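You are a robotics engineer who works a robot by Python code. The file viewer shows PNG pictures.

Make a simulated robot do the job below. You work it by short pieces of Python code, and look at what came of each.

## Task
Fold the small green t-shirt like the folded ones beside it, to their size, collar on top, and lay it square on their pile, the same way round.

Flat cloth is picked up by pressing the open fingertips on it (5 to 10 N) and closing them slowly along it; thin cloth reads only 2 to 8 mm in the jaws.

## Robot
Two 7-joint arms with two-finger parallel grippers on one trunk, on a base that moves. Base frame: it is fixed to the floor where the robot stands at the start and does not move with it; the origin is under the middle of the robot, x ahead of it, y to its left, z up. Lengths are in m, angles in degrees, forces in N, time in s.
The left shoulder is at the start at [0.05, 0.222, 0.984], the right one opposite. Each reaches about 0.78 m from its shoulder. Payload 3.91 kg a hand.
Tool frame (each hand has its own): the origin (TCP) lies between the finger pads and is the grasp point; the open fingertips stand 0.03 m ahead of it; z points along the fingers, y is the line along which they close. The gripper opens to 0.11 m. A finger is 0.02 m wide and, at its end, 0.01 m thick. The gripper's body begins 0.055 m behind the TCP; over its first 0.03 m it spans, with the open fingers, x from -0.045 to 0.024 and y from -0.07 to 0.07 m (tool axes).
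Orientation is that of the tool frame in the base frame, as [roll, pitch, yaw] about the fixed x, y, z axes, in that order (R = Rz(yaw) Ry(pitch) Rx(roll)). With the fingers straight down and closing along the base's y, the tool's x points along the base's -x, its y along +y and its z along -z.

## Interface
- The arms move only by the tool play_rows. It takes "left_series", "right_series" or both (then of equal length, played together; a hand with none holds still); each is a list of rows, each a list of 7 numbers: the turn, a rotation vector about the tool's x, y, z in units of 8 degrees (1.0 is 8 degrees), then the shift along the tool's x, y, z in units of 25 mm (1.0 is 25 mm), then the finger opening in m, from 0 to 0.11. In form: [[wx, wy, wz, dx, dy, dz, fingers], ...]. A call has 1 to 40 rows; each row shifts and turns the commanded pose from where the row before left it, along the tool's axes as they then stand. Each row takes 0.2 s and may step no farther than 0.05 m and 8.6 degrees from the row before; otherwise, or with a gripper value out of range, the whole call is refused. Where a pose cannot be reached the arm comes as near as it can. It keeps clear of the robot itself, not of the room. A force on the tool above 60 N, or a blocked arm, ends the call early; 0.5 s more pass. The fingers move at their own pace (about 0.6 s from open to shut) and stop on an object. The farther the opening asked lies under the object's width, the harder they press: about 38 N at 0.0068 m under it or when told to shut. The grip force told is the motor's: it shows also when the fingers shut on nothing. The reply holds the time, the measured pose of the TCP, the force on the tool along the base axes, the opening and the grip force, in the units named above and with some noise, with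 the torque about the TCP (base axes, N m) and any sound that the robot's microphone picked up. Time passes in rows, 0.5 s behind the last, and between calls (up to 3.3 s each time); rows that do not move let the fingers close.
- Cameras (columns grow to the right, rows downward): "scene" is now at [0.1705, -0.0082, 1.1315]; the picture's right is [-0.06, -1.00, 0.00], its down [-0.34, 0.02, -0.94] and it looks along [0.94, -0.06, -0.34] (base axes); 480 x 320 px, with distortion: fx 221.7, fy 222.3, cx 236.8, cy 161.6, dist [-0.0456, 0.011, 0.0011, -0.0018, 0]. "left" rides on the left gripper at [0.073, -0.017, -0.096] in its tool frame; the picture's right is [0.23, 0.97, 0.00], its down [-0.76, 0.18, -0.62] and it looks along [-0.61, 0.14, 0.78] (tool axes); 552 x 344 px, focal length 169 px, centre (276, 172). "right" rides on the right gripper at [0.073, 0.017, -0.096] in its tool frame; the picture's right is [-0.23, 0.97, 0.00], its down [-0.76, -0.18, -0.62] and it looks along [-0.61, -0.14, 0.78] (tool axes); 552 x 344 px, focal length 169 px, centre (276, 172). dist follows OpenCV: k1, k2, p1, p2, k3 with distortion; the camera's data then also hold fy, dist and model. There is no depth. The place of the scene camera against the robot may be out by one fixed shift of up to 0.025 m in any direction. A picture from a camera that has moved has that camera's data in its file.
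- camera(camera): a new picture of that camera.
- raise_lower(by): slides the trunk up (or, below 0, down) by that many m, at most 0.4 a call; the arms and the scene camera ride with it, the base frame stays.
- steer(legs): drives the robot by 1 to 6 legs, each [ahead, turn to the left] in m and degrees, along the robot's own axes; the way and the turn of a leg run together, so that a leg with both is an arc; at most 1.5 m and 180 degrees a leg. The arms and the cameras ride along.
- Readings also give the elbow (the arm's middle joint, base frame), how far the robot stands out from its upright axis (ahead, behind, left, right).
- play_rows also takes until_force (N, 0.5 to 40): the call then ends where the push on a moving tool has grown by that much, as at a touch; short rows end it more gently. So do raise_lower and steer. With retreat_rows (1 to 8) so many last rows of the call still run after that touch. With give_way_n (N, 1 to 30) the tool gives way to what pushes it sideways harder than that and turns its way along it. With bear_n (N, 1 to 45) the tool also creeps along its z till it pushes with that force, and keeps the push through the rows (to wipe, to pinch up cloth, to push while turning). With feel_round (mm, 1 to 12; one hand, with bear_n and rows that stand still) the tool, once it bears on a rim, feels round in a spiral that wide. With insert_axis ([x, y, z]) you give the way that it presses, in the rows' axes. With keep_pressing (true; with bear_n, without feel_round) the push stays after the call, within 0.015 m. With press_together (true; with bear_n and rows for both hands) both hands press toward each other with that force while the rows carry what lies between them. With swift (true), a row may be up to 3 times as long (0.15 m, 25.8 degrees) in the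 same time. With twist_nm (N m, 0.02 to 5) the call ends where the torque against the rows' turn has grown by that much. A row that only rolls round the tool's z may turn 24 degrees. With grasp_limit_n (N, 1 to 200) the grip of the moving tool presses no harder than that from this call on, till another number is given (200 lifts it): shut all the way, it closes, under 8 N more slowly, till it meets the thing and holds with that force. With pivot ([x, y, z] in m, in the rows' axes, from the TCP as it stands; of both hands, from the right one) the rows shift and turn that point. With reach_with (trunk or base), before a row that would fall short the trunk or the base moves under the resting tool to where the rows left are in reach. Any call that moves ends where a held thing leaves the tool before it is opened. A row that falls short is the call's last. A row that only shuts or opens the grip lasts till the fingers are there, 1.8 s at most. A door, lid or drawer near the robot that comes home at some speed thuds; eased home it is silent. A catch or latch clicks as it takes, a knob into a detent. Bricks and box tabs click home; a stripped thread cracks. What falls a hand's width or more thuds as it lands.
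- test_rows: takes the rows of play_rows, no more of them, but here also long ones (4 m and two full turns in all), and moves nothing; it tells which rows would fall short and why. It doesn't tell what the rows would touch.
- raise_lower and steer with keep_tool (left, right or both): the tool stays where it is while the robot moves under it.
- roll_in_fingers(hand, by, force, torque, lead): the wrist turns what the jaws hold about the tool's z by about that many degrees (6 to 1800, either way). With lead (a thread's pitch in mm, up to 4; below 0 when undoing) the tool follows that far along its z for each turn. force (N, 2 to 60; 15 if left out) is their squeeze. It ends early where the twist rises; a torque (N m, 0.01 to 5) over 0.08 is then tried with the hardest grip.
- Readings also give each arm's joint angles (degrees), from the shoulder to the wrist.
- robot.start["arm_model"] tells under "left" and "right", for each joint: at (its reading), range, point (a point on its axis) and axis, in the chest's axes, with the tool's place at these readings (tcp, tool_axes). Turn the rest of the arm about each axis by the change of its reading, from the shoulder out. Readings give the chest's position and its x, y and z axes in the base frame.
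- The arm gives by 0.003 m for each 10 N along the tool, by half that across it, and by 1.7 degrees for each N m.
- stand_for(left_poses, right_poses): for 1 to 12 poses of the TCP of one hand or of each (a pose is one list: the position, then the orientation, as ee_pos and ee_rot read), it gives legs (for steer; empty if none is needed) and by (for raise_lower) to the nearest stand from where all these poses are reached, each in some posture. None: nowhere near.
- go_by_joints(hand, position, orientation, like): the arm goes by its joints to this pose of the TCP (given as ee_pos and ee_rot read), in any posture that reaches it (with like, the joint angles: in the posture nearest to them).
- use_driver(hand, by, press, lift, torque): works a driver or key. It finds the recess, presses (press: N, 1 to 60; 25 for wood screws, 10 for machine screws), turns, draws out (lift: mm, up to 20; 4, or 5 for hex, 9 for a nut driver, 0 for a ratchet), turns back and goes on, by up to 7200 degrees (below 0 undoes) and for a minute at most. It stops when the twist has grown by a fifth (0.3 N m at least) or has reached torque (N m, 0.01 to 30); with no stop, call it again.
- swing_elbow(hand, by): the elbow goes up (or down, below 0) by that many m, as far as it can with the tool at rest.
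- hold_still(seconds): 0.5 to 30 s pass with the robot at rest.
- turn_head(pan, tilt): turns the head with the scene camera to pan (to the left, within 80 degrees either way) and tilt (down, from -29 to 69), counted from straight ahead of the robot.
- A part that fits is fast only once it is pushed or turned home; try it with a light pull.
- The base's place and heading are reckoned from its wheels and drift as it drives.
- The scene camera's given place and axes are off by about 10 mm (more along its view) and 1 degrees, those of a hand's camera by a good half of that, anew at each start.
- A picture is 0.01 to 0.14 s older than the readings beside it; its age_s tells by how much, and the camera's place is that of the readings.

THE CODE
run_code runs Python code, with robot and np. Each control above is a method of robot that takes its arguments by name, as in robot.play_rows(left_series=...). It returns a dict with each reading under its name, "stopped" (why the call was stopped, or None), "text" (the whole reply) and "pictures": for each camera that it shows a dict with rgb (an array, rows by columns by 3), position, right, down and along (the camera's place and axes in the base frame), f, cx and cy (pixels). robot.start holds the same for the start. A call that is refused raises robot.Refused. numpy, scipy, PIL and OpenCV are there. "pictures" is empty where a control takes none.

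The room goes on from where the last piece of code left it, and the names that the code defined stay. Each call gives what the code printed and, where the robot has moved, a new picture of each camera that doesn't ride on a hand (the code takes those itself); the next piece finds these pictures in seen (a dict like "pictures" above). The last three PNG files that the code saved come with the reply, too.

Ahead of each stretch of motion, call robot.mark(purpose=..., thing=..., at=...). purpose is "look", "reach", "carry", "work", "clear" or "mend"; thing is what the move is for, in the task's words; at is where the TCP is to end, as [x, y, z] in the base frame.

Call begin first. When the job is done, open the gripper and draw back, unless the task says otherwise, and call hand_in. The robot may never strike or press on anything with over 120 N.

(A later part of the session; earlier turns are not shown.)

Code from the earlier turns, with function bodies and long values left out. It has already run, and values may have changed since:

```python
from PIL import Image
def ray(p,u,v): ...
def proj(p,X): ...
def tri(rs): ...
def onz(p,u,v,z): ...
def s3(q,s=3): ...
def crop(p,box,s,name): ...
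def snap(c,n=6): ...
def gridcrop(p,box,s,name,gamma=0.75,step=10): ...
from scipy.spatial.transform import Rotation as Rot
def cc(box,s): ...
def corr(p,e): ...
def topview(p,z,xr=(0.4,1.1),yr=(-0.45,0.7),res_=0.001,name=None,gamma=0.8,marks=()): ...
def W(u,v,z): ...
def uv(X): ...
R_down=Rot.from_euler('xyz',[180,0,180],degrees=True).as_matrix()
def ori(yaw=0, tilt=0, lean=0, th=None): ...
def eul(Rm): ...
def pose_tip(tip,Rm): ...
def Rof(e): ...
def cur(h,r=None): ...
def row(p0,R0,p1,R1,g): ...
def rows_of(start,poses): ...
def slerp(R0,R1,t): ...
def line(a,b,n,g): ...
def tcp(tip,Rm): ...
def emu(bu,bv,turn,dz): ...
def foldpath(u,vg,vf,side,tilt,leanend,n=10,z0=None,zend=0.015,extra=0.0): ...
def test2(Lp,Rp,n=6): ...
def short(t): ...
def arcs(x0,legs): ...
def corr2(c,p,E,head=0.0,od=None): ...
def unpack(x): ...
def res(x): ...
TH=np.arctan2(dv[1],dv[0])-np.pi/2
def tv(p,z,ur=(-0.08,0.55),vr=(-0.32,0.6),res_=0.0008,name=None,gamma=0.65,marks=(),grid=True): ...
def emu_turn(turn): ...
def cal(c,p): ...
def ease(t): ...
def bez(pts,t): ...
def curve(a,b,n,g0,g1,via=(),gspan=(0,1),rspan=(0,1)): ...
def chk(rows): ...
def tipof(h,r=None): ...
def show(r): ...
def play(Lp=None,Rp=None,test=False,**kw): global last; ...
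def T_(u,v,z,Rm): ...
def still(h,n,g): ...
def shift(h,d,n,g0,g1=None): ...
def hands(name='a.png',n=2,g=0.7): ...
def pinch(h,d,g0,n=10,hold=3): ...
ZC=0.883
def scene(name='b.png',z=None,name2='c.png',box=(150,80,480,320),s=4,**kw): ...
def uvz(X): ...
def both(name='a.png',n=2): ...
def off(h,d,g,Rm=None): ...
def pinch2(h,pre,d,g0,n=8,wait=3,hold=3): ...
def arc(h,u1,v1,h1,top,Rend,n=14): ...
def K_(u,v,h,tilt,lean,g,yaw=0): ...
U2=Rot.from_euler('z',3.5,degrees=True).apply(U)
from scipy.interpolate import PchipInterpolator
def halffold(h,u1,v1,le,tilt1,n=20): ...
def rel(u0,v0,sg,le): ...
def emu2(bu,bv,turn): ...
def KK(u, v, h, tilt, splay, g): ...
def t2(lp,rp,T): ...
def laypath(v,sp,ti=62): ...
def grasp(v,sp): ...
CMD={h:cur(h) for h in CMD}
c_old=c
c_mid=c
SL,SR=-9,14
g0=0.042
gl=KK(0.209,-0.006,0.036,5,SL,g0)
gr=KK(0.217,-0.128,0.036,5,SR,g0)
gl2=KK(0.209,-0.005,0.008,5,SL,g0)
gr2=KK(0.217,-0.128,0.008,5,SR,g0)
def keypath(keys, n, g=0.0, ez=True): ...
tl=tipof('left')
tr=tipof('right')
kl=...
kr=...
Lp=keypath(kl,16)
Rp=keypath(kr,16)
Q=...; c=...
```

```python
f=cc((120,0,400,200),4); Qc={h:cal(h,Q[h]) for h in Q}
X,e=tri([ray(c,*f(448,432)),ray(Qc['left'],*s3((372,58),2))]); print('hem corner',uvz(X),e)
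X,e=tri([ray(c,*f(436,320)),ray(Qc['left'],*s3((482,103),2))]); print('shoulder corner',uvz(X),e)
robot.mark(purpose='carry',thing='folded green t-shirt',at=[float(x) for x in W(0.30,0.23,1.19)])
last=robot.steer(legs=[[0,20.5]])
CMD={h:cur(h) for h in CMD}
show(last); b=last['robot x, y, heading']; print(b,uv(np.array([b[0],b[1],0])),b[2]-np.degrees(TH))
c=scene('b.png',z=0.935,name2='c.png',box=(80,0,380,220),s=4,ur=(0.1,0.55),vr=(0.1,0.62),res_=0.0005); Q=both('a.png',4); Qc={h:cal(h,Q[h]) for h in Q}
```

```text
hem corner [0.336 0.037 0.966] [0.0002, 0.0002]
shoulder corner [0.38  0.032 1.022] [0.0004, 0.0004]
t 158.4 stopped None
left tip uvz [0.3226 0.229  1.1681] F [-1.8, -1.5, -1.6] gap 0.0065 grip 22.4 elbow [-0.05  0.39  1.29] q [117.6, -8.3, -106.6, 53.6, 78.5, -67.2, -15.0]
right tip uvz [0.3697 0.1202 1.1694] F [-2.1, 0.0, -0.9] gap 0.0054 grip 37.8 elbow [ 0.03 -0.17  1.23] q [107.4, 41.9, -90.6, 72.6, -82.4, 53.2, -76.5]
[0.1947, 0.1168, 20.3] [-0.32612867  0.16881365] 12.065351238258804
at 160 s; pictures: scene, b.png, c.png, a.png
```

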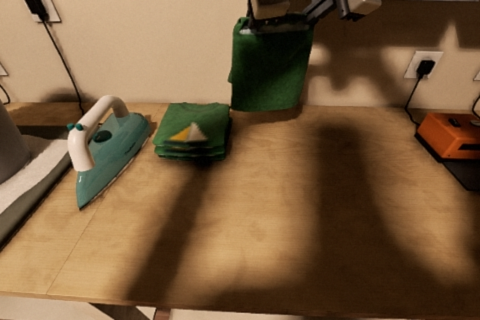

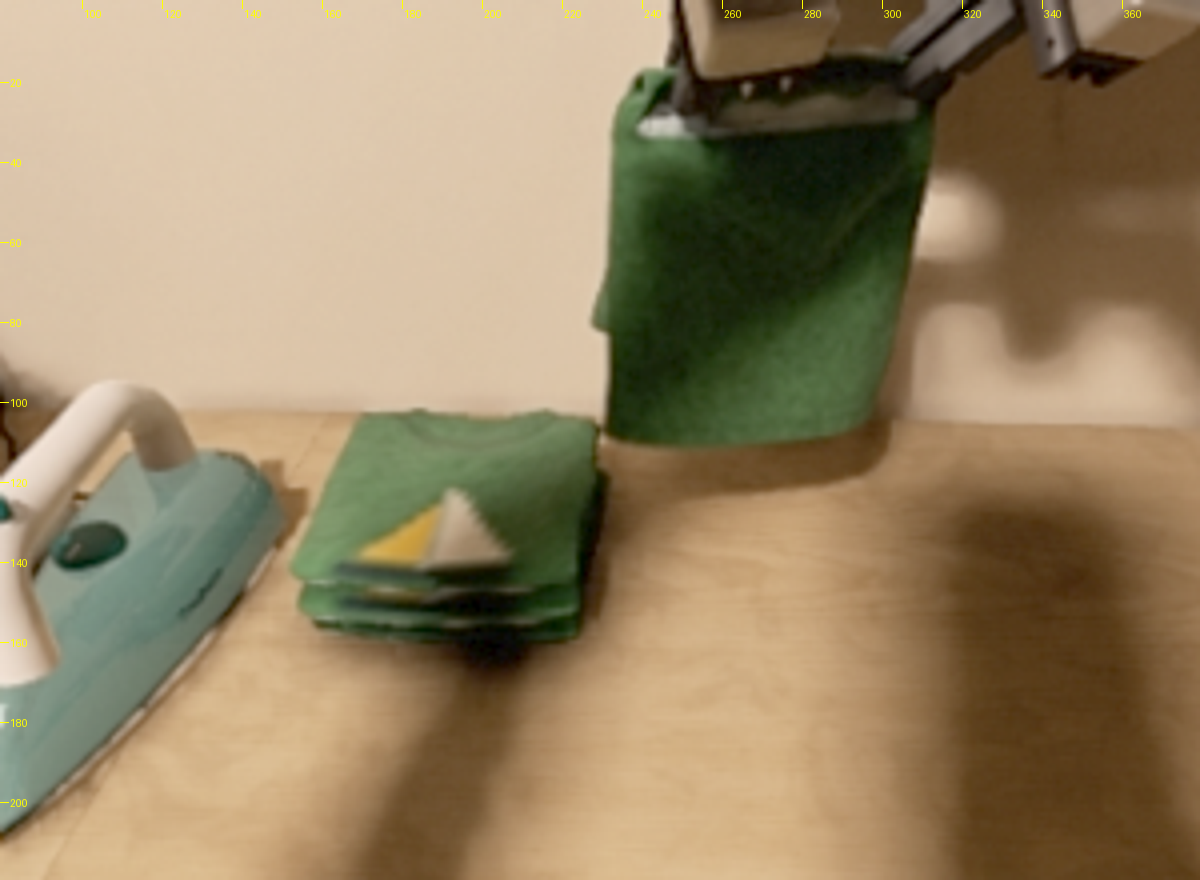

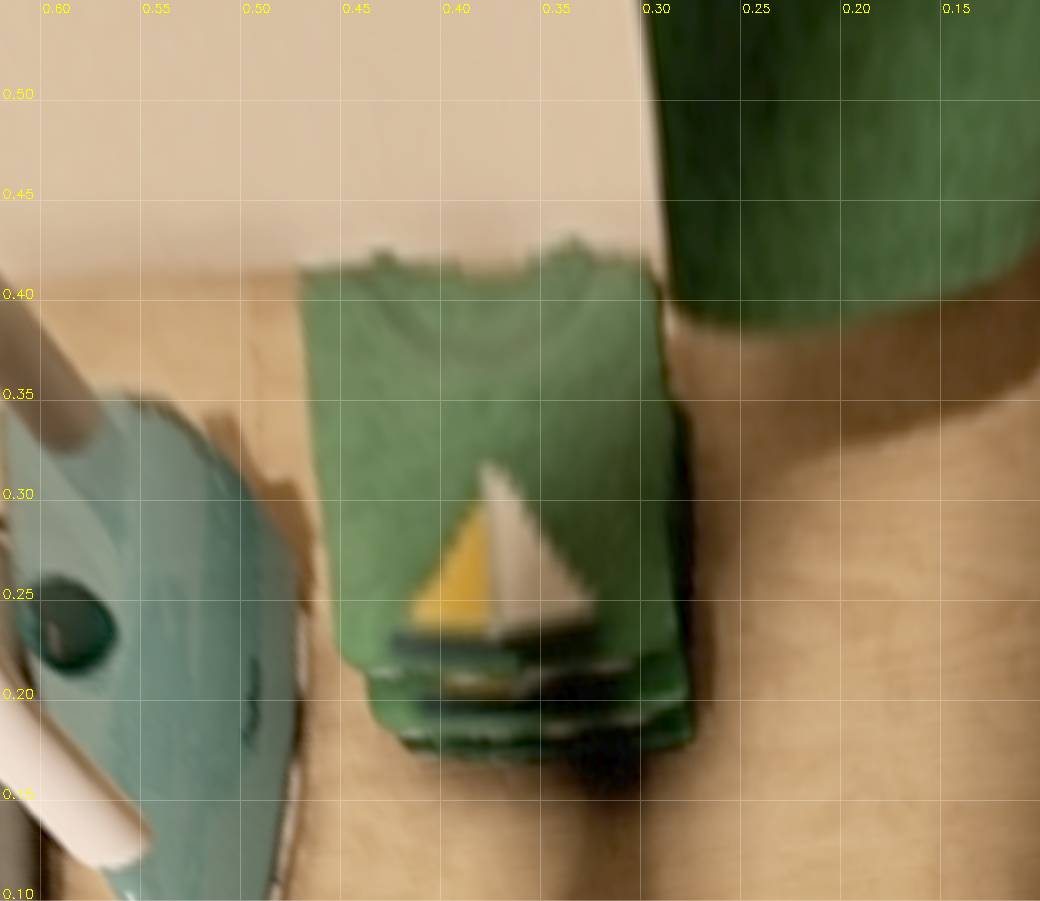

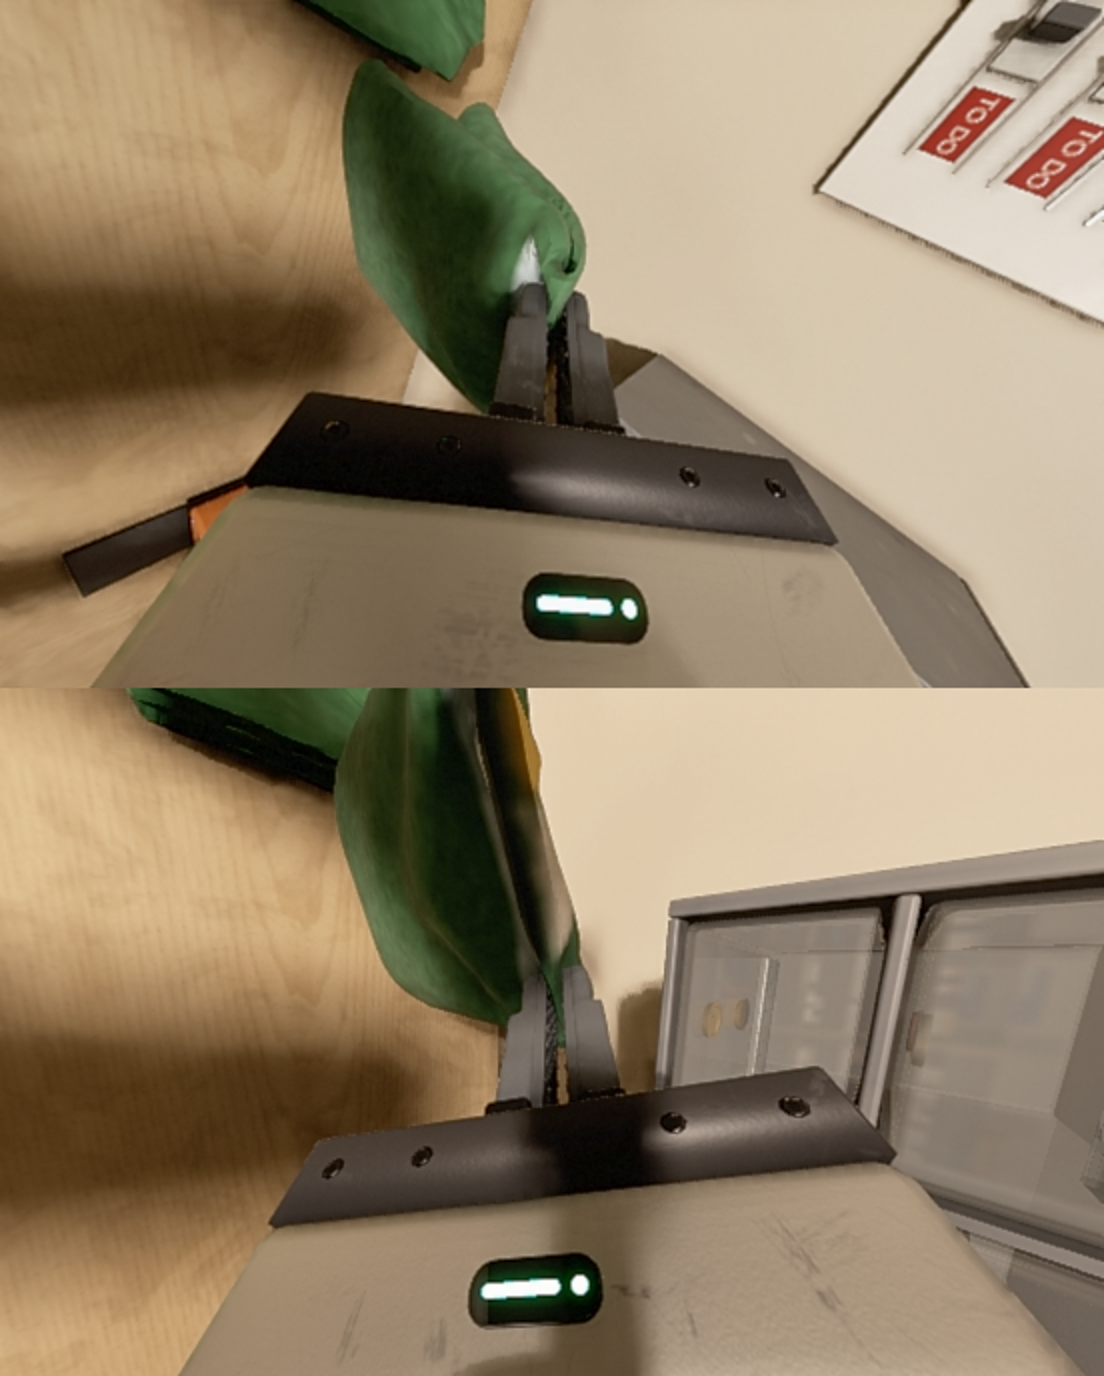

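```python
c_t=c; Qc_t=Qc
gridcrop(c,(140,85,245,170),10,'a.png',gamma=0.55,step=5)
def crop2(p,box,s,g=0.55):
    gridcrop(p,box,s,'tmp.png',gamma=g,step=10); return np.array(Image.open('tmp.png'))
x1=crop2(Qc['left'],(130,0,280,60),8); x2=crop2(Qc['right'],(50,0,200,65),8)
Image.fromarray(np.vstack([x1,x2])).save('b.png')
x1=crop2(c_mid,(35,105,155,200),6); x2=crop2(c_old,(0,110,120,205),6)
Image.fromarray(np.hstack([x1,x2])).save('c.png')
```

```text
at 160 s; pictures: b.png, tmp.png, c.png
```

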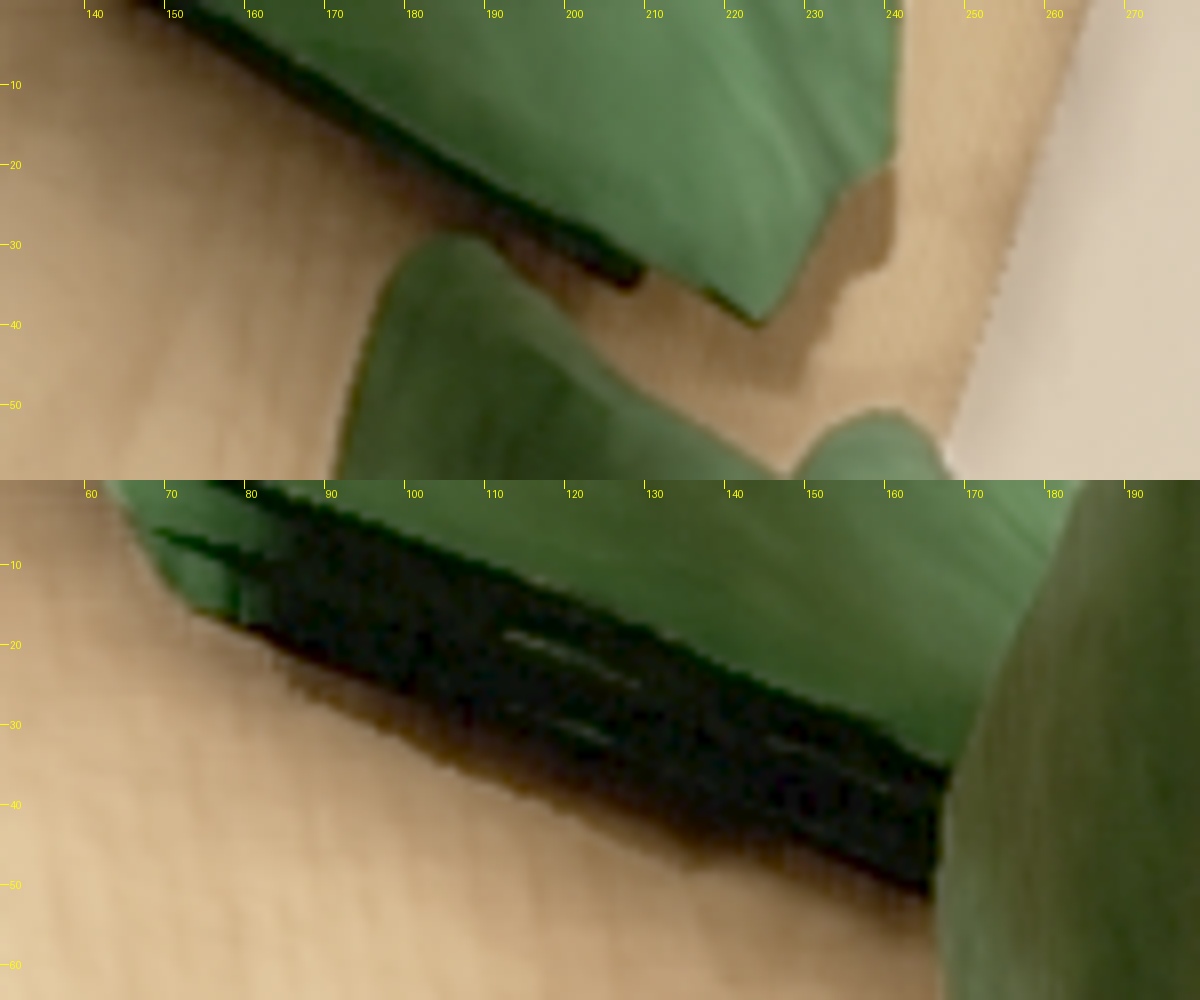

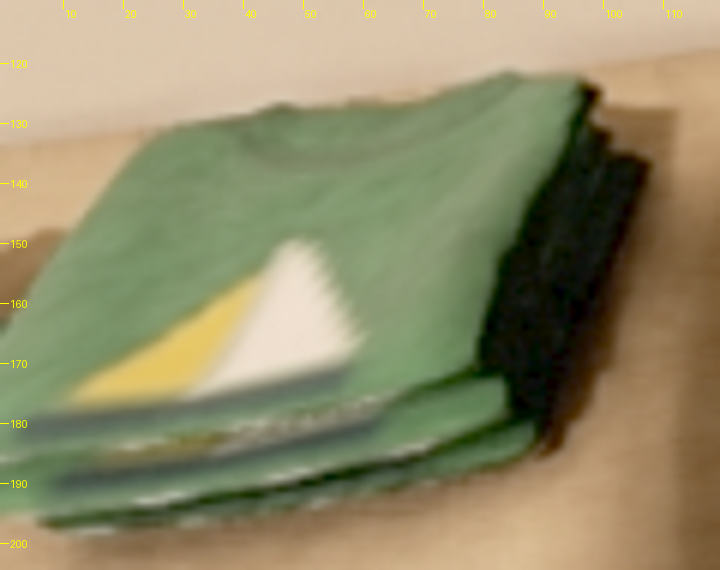

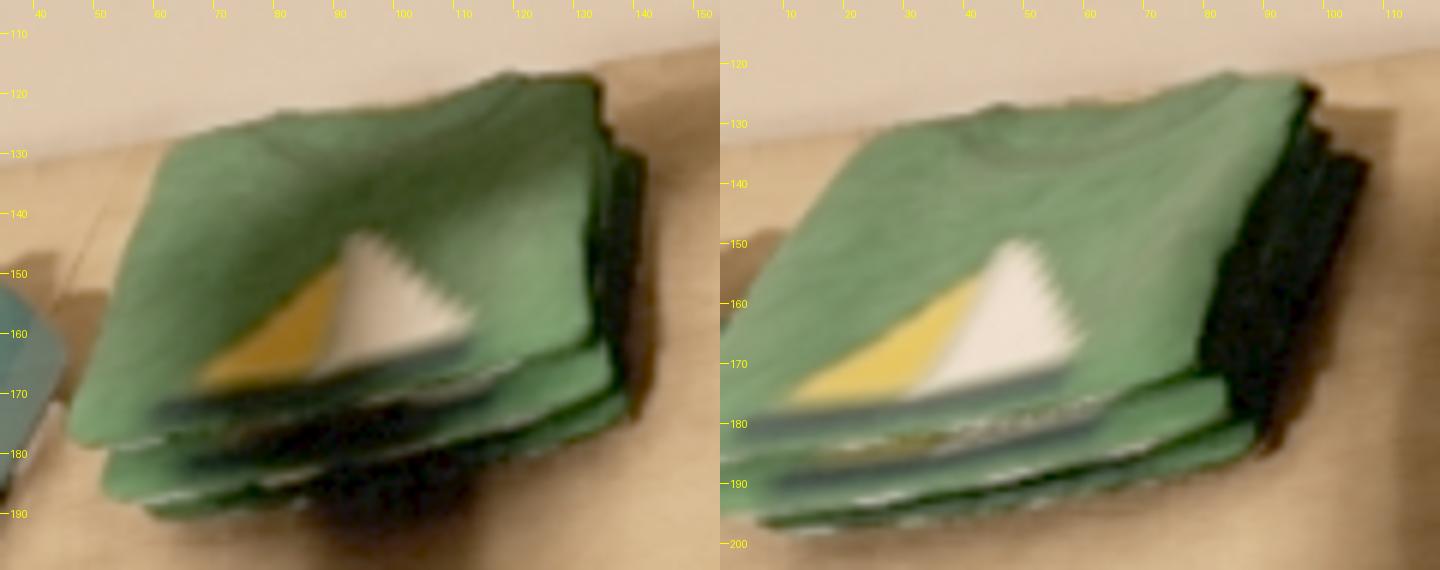

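```python
gridcrop(c_t,(140,85,245,170),10,'a.png',gamma=0.55,step=5)
def T3(name,*rs):
    X,e=tri(rs); print(name,uvz(X),e); return X
T3('R collar tip',ray(c_t,216,102.3),ray(Qc_t['left'],241,20))
T3('R shoulder',ray(c_t,228.5,105),ray(Qc_t['left'],224.5,39.5))
T3('R collar tip (old)',ray(c_mid,119,116.3),ray(c_old,84.5,121.2))
T3('L collar tip (old)',ray(c_mid,81,123),ray(c_old,46,126.5))
T3('sail tip (old)',ray(c_mid,94,143),ray(c_old,49,149))
T3('yellow L (old)',ray(c_mid,66.5,169),ray(c_old,10,176.5))
T3('front R top (old)',ray(c_mid,132.5,160.5),ray(c_old,78.5,170))
T3('front R bottom (old)',ray(c_mid,139,174),ray(c_old,88.5,184))
T3('back R bottom',ray(c_t,231,119),ray(Qc_t['left'],208.5,35.5))
print('front R bottom on z',uvz(onz(Qc_t['right'],73.5,15.5,0.887)),uvz(onz(c_t,223.5,158,0.887)))
a1=tv(c_t,0.925,ur=(0.15,0.5),vr=(0.22,0.52),res_=0.0006); a2=tv(c_mid,0.925,ur=(0.15,0.5),vr=(0.22,0.52),res_=0.0006); a3=tv(Qc_t['left'],0.925,ur=(0.15,0.5),vr=(0.22,0.52),res_=0.0006)
Image.fromarray(np.hstack([a1,a2,a3])).save('c.png')
```

```text
R collar tip [0.452 0.336 0.922] [0.0018, 0.0018]
R shoulder [0.427 0.294 0.929] [0.0008, 0.0008]
R collar tip (old) [0.491 0.355 0.905] [0.0013, 0.0013]
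L collar tip (old) [0.494 0.466 0.9  ] [0.0017, 0.0017]
sail tip (old) [0.36  0.399 0.91 ] [0.0019, 0.0019]
yellow L (old) [0.261 0.433 0.92 ] [0.0021, 0.0021]
front R top (old) [0.256 0.292 0.916] [0.0025, 0.0025]
front R bottom (old) [0.255 0.291 0.871] [0.002, 0.002]
back R bottom [0.431 0.288 0.878] [0.0013, 0.0013]
front R bottom on z [0.233 0.285 0.887] [0.236 0.284 0.887]
at 160 s; pictures: a.png, c.png
```

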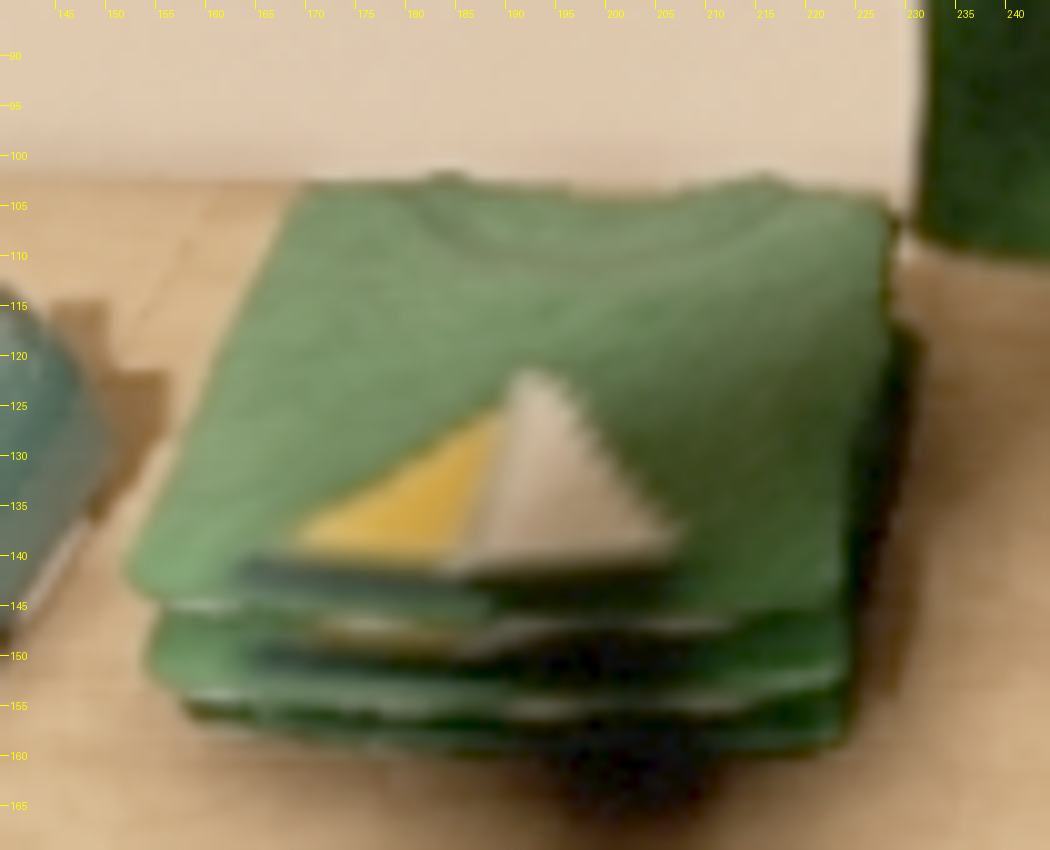

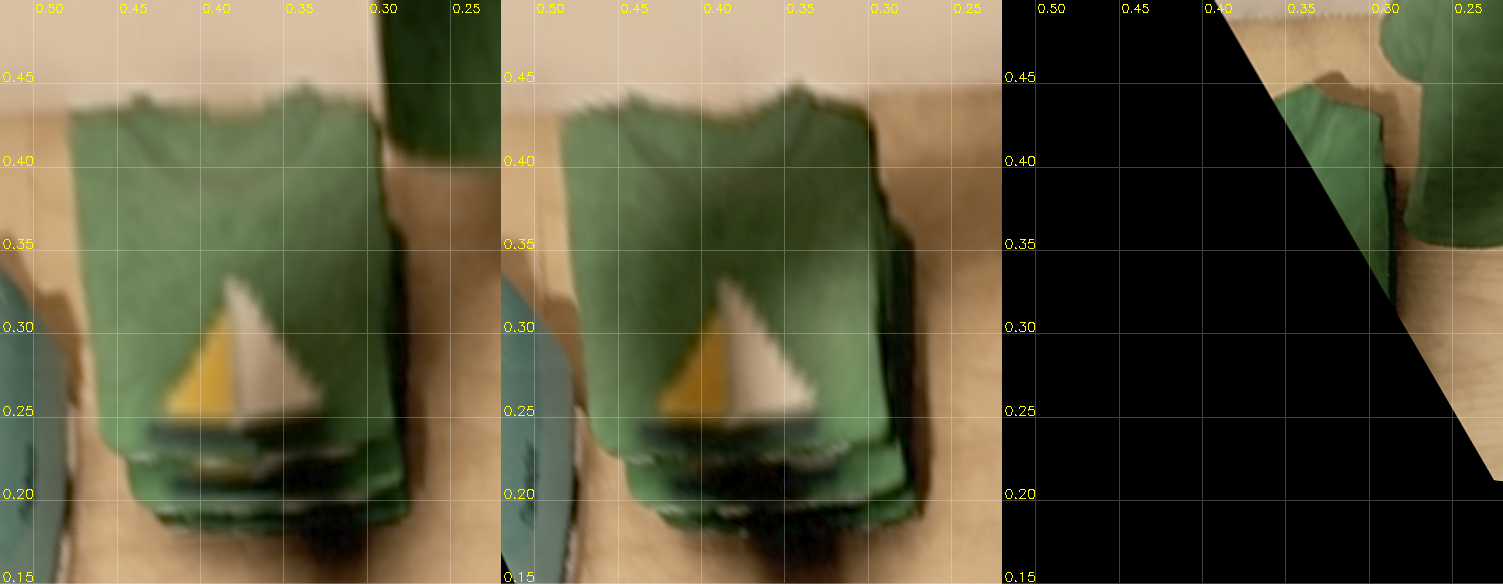

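```python
HALF=0.0592
def pair(uc,vc,h,tilt,yaw,g=0.0,half=None,dl=(0,0,0),dr=(0,0,0),sl=None,sr=None):
    half=HALF if half is None else half
    out=[]
    for s,sp,dd in((1,SL if sl is None else sl,dl),(-1,SR if sr is None else sr,dr)):
        a=np.radians(yaw)
        Rm=(Rot.from_euler('z',TH+a)*Rot.from_euler('y',-tilt,degrees=True)*Rot.from_euler('x',sp,degrees=True)*Rot.from_euler('z',-90,degrees=True)).as_matrix()@R_down
        out.append((tcp(W(uc-s*half*np.sin(a)+dd[0],vc+s*half*np.cos(a)+dd[1],ZC+h+dd[2]),Rm),Rm,g))
    return out
def pairpath(keys,n,g=0.0,ez=True):
    keys=np.array(keys,float); s=np.r_[0,np.cumsum(np.linalg.norm(np.diff(keys[:,:3],axis=0),axis=1)+0.0007*np.abs(np.diff(keys[:,3])))]; s/=s[-1]
    f=PchipInterpolator(s,keys); t=np.arange(1,n+1)/n
    P=[pair(*f(ease(x) if ez else x),g) for x in t]
    return [p[0] for p in P],[p[1] for p in P]
vc=lambda u:0.378+(u-0.333)*0.052
tl=tipof('left'); tr=tipof('right'); m=(tl+tr)/2; yw=np.degrees(np.arctan2(tr[0]-tl[0],tl[1]-tr[1])); print(m,yw,np.linalg.norm(tl-tr))
k0=(m[0],m[1],m[2]-ZC,50,24.2)
for h,ps in zip(('left','right'),pair(*k0)): print(h,ps[0]-CMD[h][0],np.degrees(Rot.from_matrix(ps[1]@CMD[h][1].T).as_rotvec()))
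L1,R1=pairpath([k0,(0.365,0.28,0.284,52,12),(0.392,vc(0.392),0.264,55,3)],14)
L2,R2=pairpath([(0.392,vc(0.392),0.264,55,3),(0.375,vc(0.375),0.235,52,3),(0.32,vc(0.32),0.185,42,3),(0.275,vc(0.275),0.12,22,3),(0.265,vc(0.265),0.065,8,3),(0.262,vc(0.265),0.05,5,3)],22)
print(robot.test_rows(left_series=rows_of(CMD['left'],L1+L2),right_series=rows_of(CMD['right'],R1+R2))['text'])
```

```text
[0.34618043 0.17459913 1.16874308] 23.411934754498713 0.1185416453291906
left [-0.00077693 -0.00052908  0.0004893 ] [-0.27686742 -0.51576172  0.35046686]
right [ 0.00067236  0.00036882 -0.00074609] [ 0.20134896 -0.14761949  0.20917517]
every row is in reach
at 160 s; pictures: scene
```

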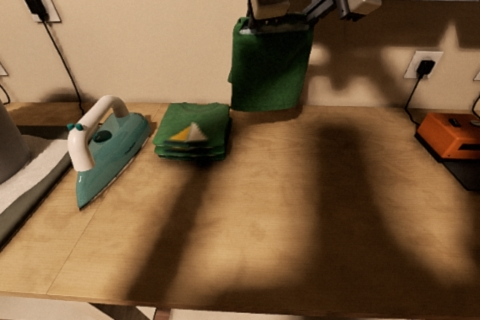

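```python
robot.mark(purpose='carry',thing='folded green t-shirt',at=[float(x) for x in L1[-1][0]])
if play(L1,R1):
    c=scene('b.png',name2=None,box=(110,0,290,180),s=6); Q=both('a.png',4); Qc={h:cal(h,Q[h]) for h in Q}
```

```text
t 163.8 stopped None
left tip uvz [0.3883 0.4409 1.1459] F [-2.6, -2.7, 1.0] gap 0.0065 grip 22.7 elbow [-0.07  0.54  1.23] q [104.4, 20.5, -97.0, 51.0, 89.1, -42.6, -68.4]
right tip uvz [0.3948 0.3227 1.1472] F [-1.5, -0.4, 0.5] gap 0.0054 grip 37.7 elbow [0.05 0.03 1.24] q [106.4, 1.5, -100.6, 46.9, -110.5, 51.3, -31.0]
["left joints allow a turn about the tool's z of: [100.0, -240.0]", "right joints allow a turn about the tool's z of: [210.0, -140.0]"]
at 170 s; pictures: scene, b.png, a.png
```

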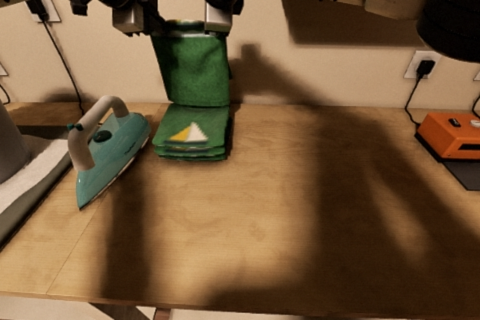

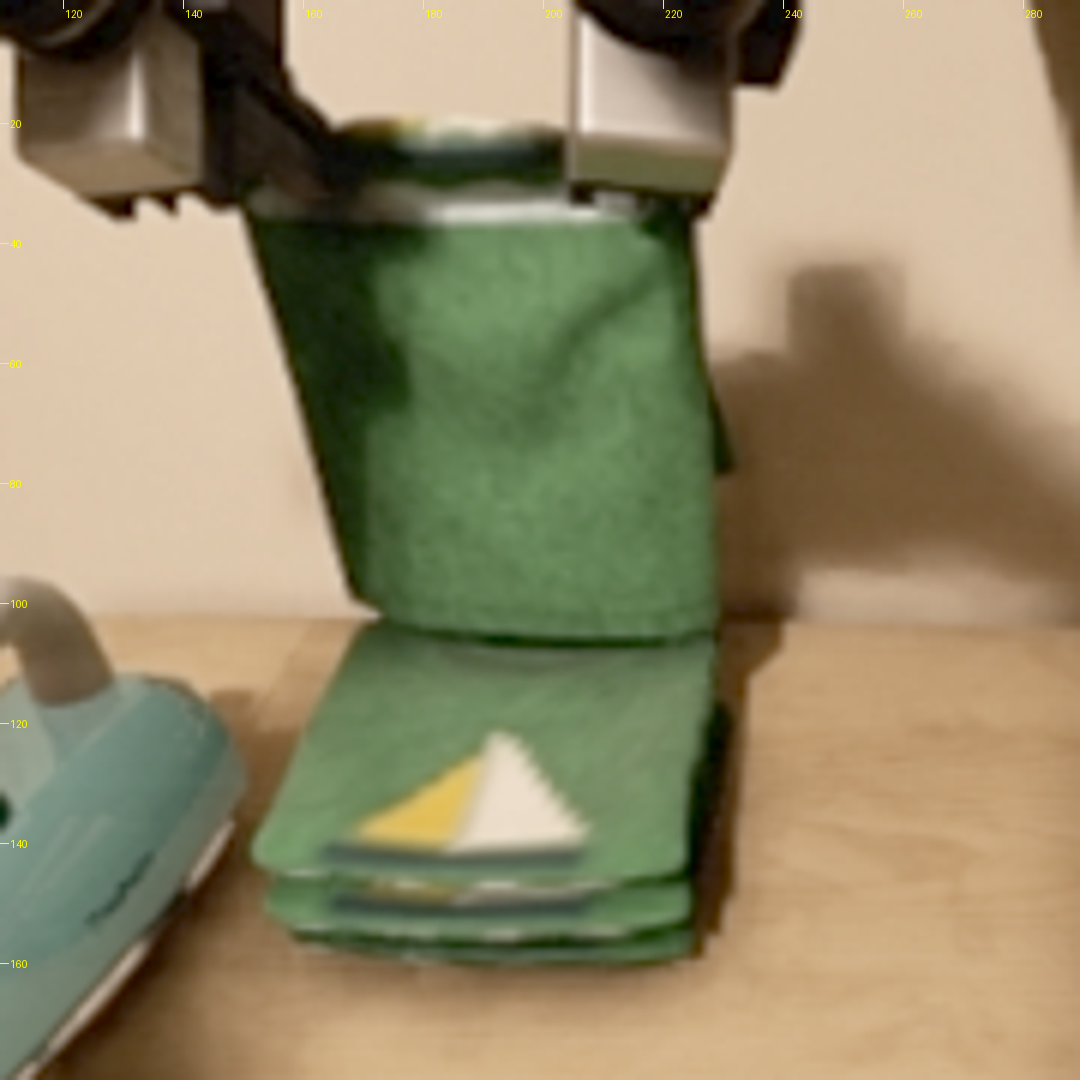

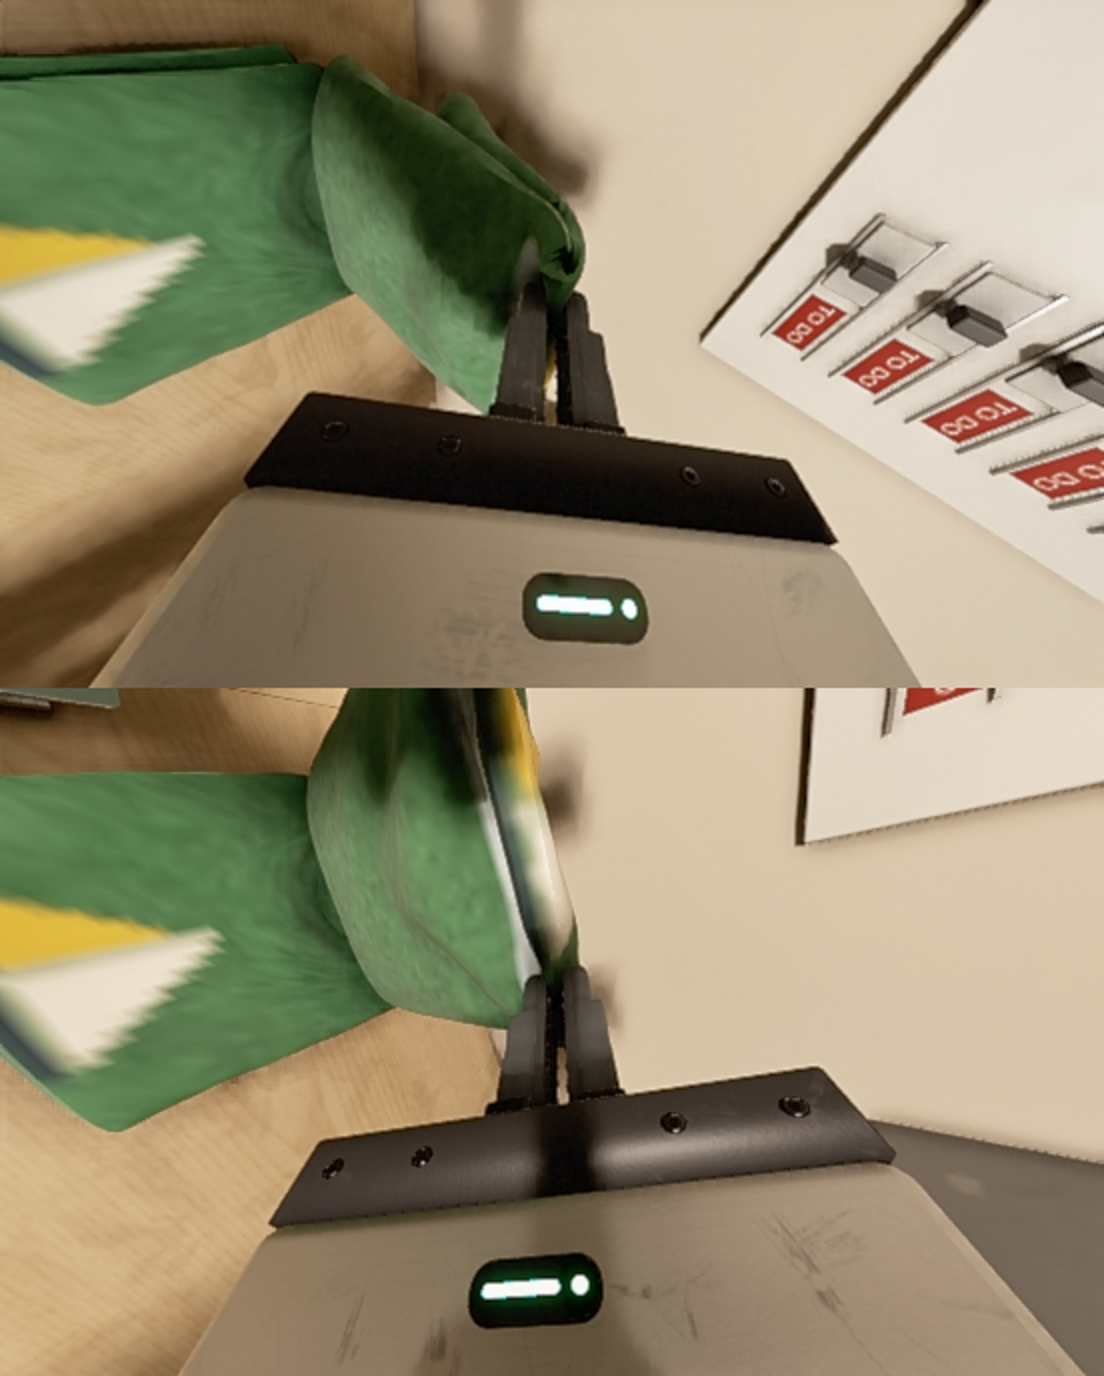

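```python
f=cc((110,0,290,180),6); c_h=c; Qc_h=Qc
T3('hem L corner',ray(c,*f(350,597)),ray(Qc['left'],*s3((340,57),2)))
T3('hem R corner',ray(c,*f(718,628)),ray(Qc['right'],*s3((400,1008-688),2)),ray(Qc['left'],*s3((365,300),2)))
T3('pile sail tip',ray(c,*f(502,732)),ray(Qc['right'],*s3((218,935-688),2)),ray(Qc['left'],*s3((203,238),2)))
T3('pile white R',ray(c,*f(588,835)),ray(Qc['right'],*s3((85,1070-688),2)),ray(Qc['left'],*s3((73,368),2)))
T3('pile front R',ray(c,*f(686,868)),ray(Qc['right'],*s3((120,1131-688),2)),ray(Qc['left'],*s3((100,403),2)))
# hem curve: intersect the scene's rays with the left camera's outline
for q in((450,630),(550,636),(650,635)):
    o,d=ray(c,*f(*q)); 
    for z in(0.935,0.94,0.945):
        X=o+d*(z-o[2])/d[2]; print(q,uvz(X),(proj(Qc['left'],X[None])[0][0]*2).round(),(proj(Qc['right'],X[None])[0][0]*2+[0,688]).round())
a1=tv(Qc['left'],0.925,ur=(0.18,0.5),vr=(0.24,0.53),res_=0.0005); a2=tv(Qc['right'],0.925,ur=(0.18,0.5),vr=(0.24,0.53),res_=0.0005)
Image.fromarray(np.hstack([a1,a2])).save('c.png')
```

```text
hem L corner [0.421 0.477 0.944] [0.001, 0.001]
hem R corner [0.41  0.292 0.942] [0.0025, 0.0042, 0.0033]
pile sail tip [0.321 0.378 0.933] [0.0016, 0.0026, 0.0016]
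pile white R [0.241 0.322 0.94 ] [0.0018, 0.0022, 0.0007]
pile front R [0.235 0.283 0.931] [0.0013, 0.0021, 0.0011]
(450, 630) [0.406 0.423 0.935] [324. 146.] [332. 853.]
(450, 630) [0.397 0.42  0.94 ] [316. 156.] [323. 857.]
(450, 630) [0.388 0.416 0.945] [307. 166.] [314. 861.]
(550, 636) [0.404 0.373 0.935] [336. 216.] [356. 922.]
(550, 636) [0.395 0.37  0.94 ] [329. 224.] [348. 927.]
(550, 636) [0.386 0.367 0.945] [321. 233.] [340. 932.]
(650, 635) [0.409 0.324 0.935] [352. 265.] [384. 978.]
(650, 635) [0.4   0.322 0.94 ] [346. 273.] [377. 983.]
(650, 635) [0.391 0.32  0.945] [340. 281.] [370. 988.]
at 170 s; pictures: c.png
```

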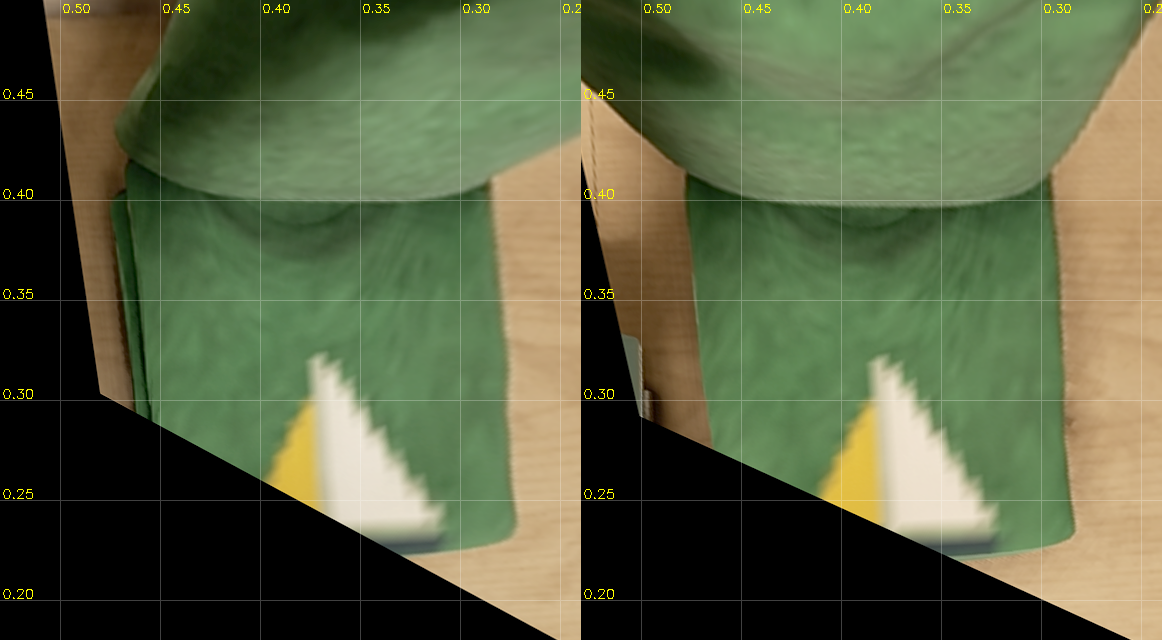

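```python
HP=0.050
def kk(u,y,t): return (u,vc(u)-0.001,HP+y,t,3)
keysA=[(0.392,vc(0.392),0.264,55,3),kk(0.414,0.214,56),kk(0.421,0.209,56)]
keysB=[kk(0.421,0.209,56),kk(0.414,0.201,55),kk(0.395,0.192,52),kk(0.365,0.173,47),kk(0.335,0.152,41)]
La,Ra=pairpath(keysA,5); Lb,Rb=pairpath(keysB,11)
robot.mark(purpose='carry',thing='folded green t-shirt onto the pile',at=[float(x) for x in Lb[-1][0]])
if play(La+Lb,Ra+Rb):
    c=scene('b.png',name2=None,box=(110,0,290,180),s=6); Q=both('a.png',4); Qc={h:cal(h,Q[h]) for h in Q}
```

```text
t 174.8 stopped None
left tip uvz [0.3313 0.4373 1.0847] F [-1.4, -2.1, -0.2] gap 0.0065 grip 22.4 elbow [-0.08  0.56  1.23] q [104.6, 26.1, -99.9, 62.7, 92.0, -52.7, -63.0]
right tip uvz [0.3382 0.3186 1.0853] F [-1.0, 1.4, -1.8] gap 0.0054 grip 37.4 elbow [0.06 0.01 1.23] q [104.4, 6.1, -98.8, 58.6, -104.3, 59.8, -26.9]
["left joints allow a turn about the tool's z of: [110.0, -240.0]", "right joints allow a turn about the tool's z of: [200.0, -140.0]"]
at 176 s; pictures: scene, b.png, a.png
```

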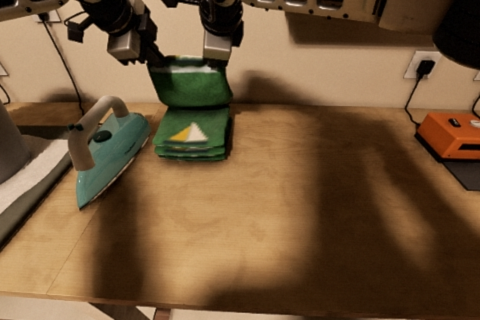

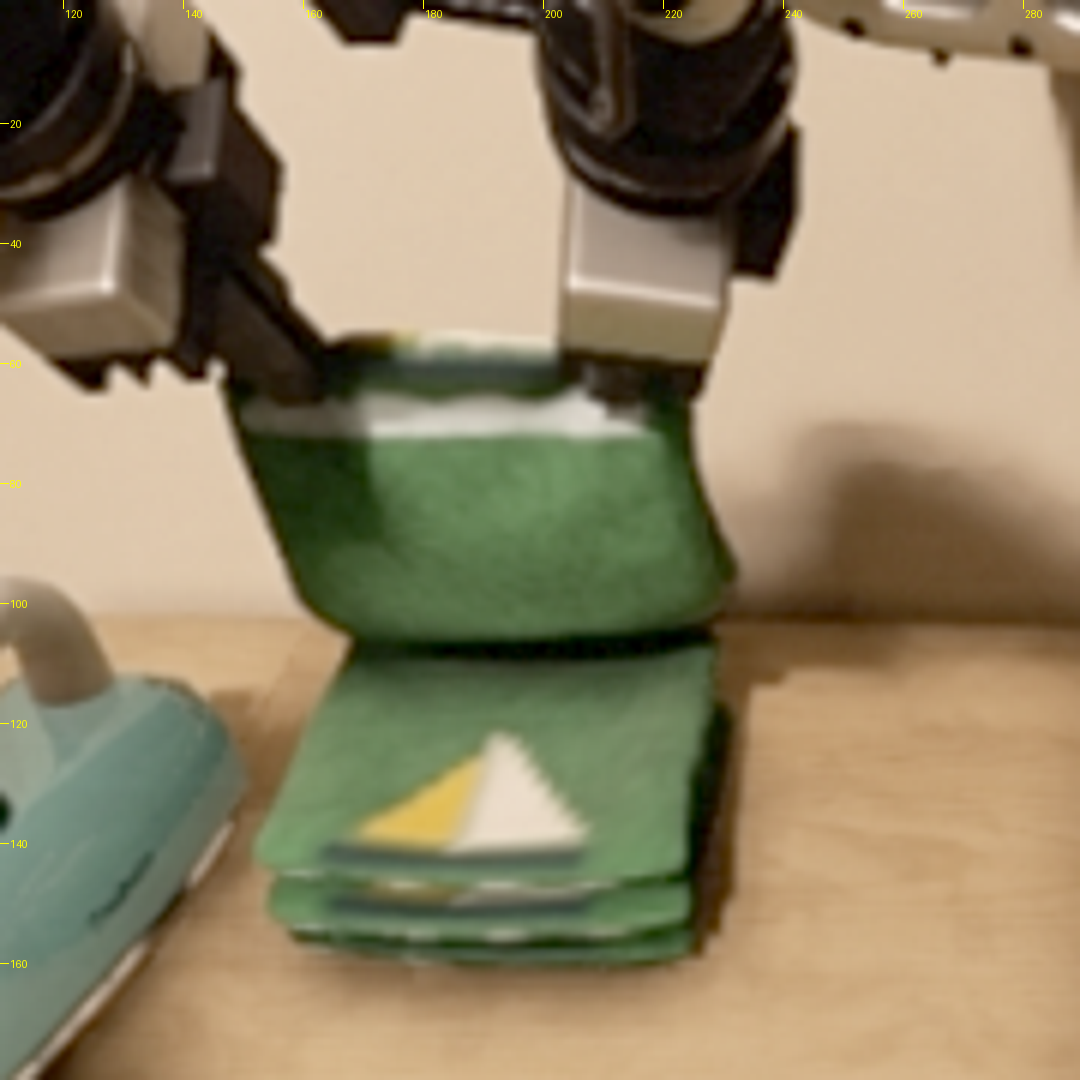

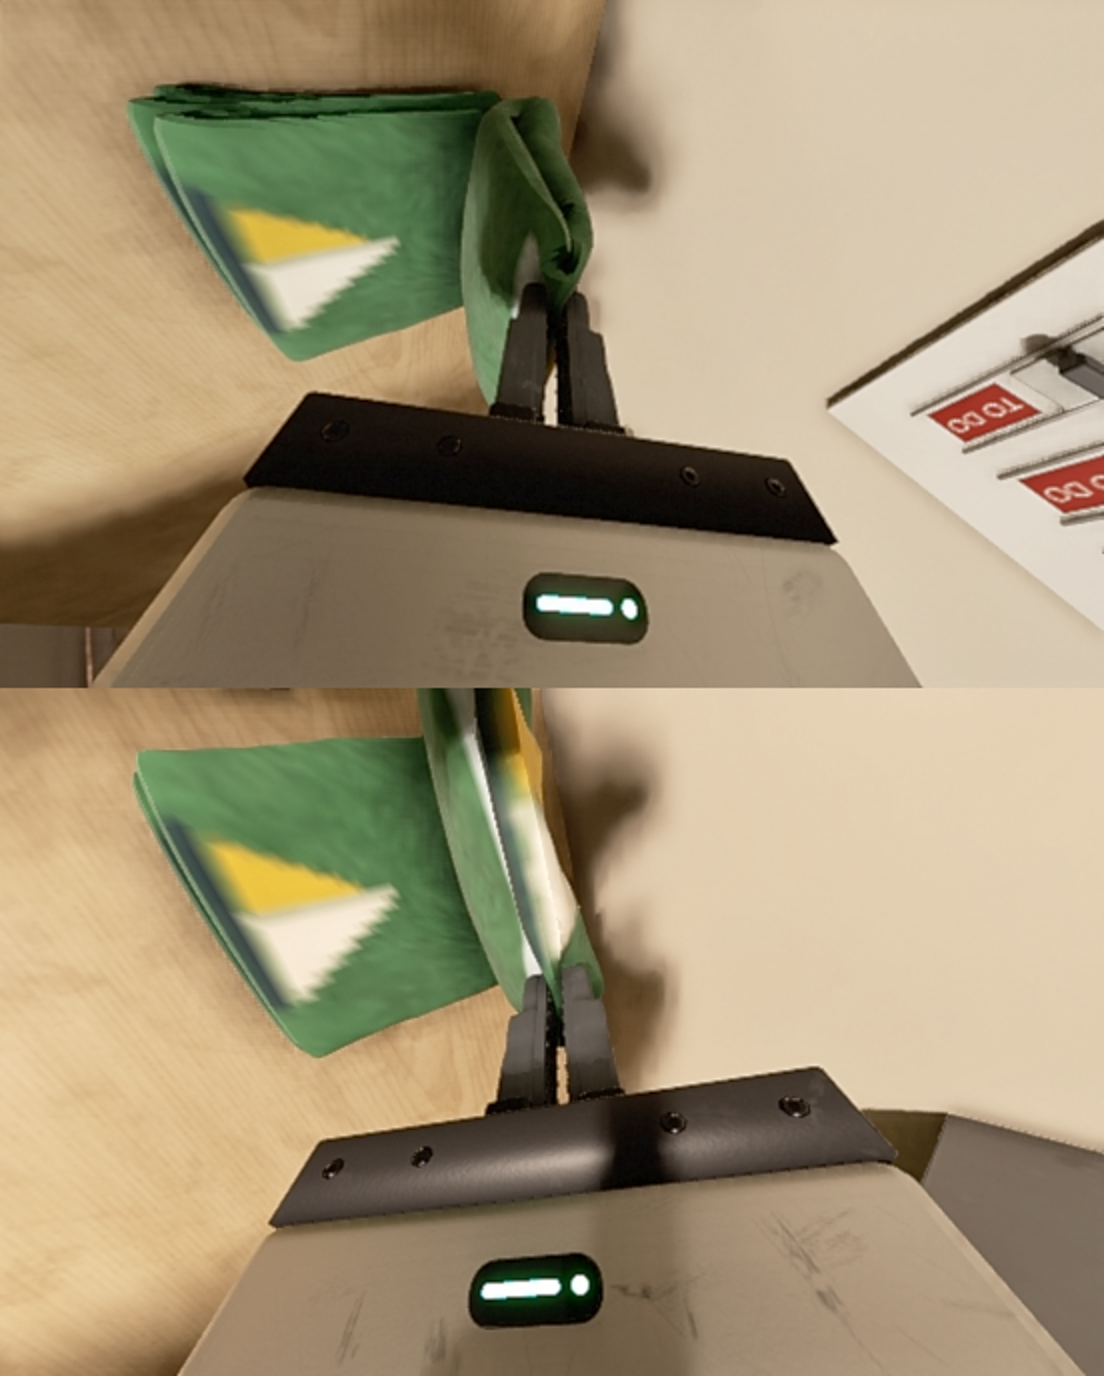

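```python
gridcrop(Qc['left'],(200,25,320,160),8,'a.png',gamma=0.55)
for q in((525,98),(545,98),(500,100),(497,92)):
    print(q,[uvz(onz(Qc['left'],*s3(q,2),z)) for z in(0.92,0.935,0.95)])
a1=tv(Qc['left'],0.933,ur=(0.18,0.53),vr=(0.24,0.53),res_=0.0005); a2=tv(Qc['right'],0.933,ur=(0.18,0.53),vr=(0.24,0.53),res_=0.0005)
Image.fromarray(np.hstack([a1,a2])).save('c.png')
```

```text
(525, 98) [array([0.426, 0.471, 0.92 ]), array([0.415, 0.475, 0.935]), array([0.403, 0.478, 0.95 ])]
(545, 98) [array([0.445, 0.472, 0.92 ]), array([0.433, 0.476, 0.935]), array([0.42, 0.48, 0.95])]
(500, 100) [array([0.405, 0.468, 0.92 ]), array([0.394, 0.472, 0.935]), array([0.384, 0.476, 0.95 ])]
(497, 92) [array([0.401, 0.472, 0.92 ]), array([0.391, 0.476, 0.935]), array([0.381, 0.479, 0.95 ])]
at 176 s; pictures: a.png, c.png
```

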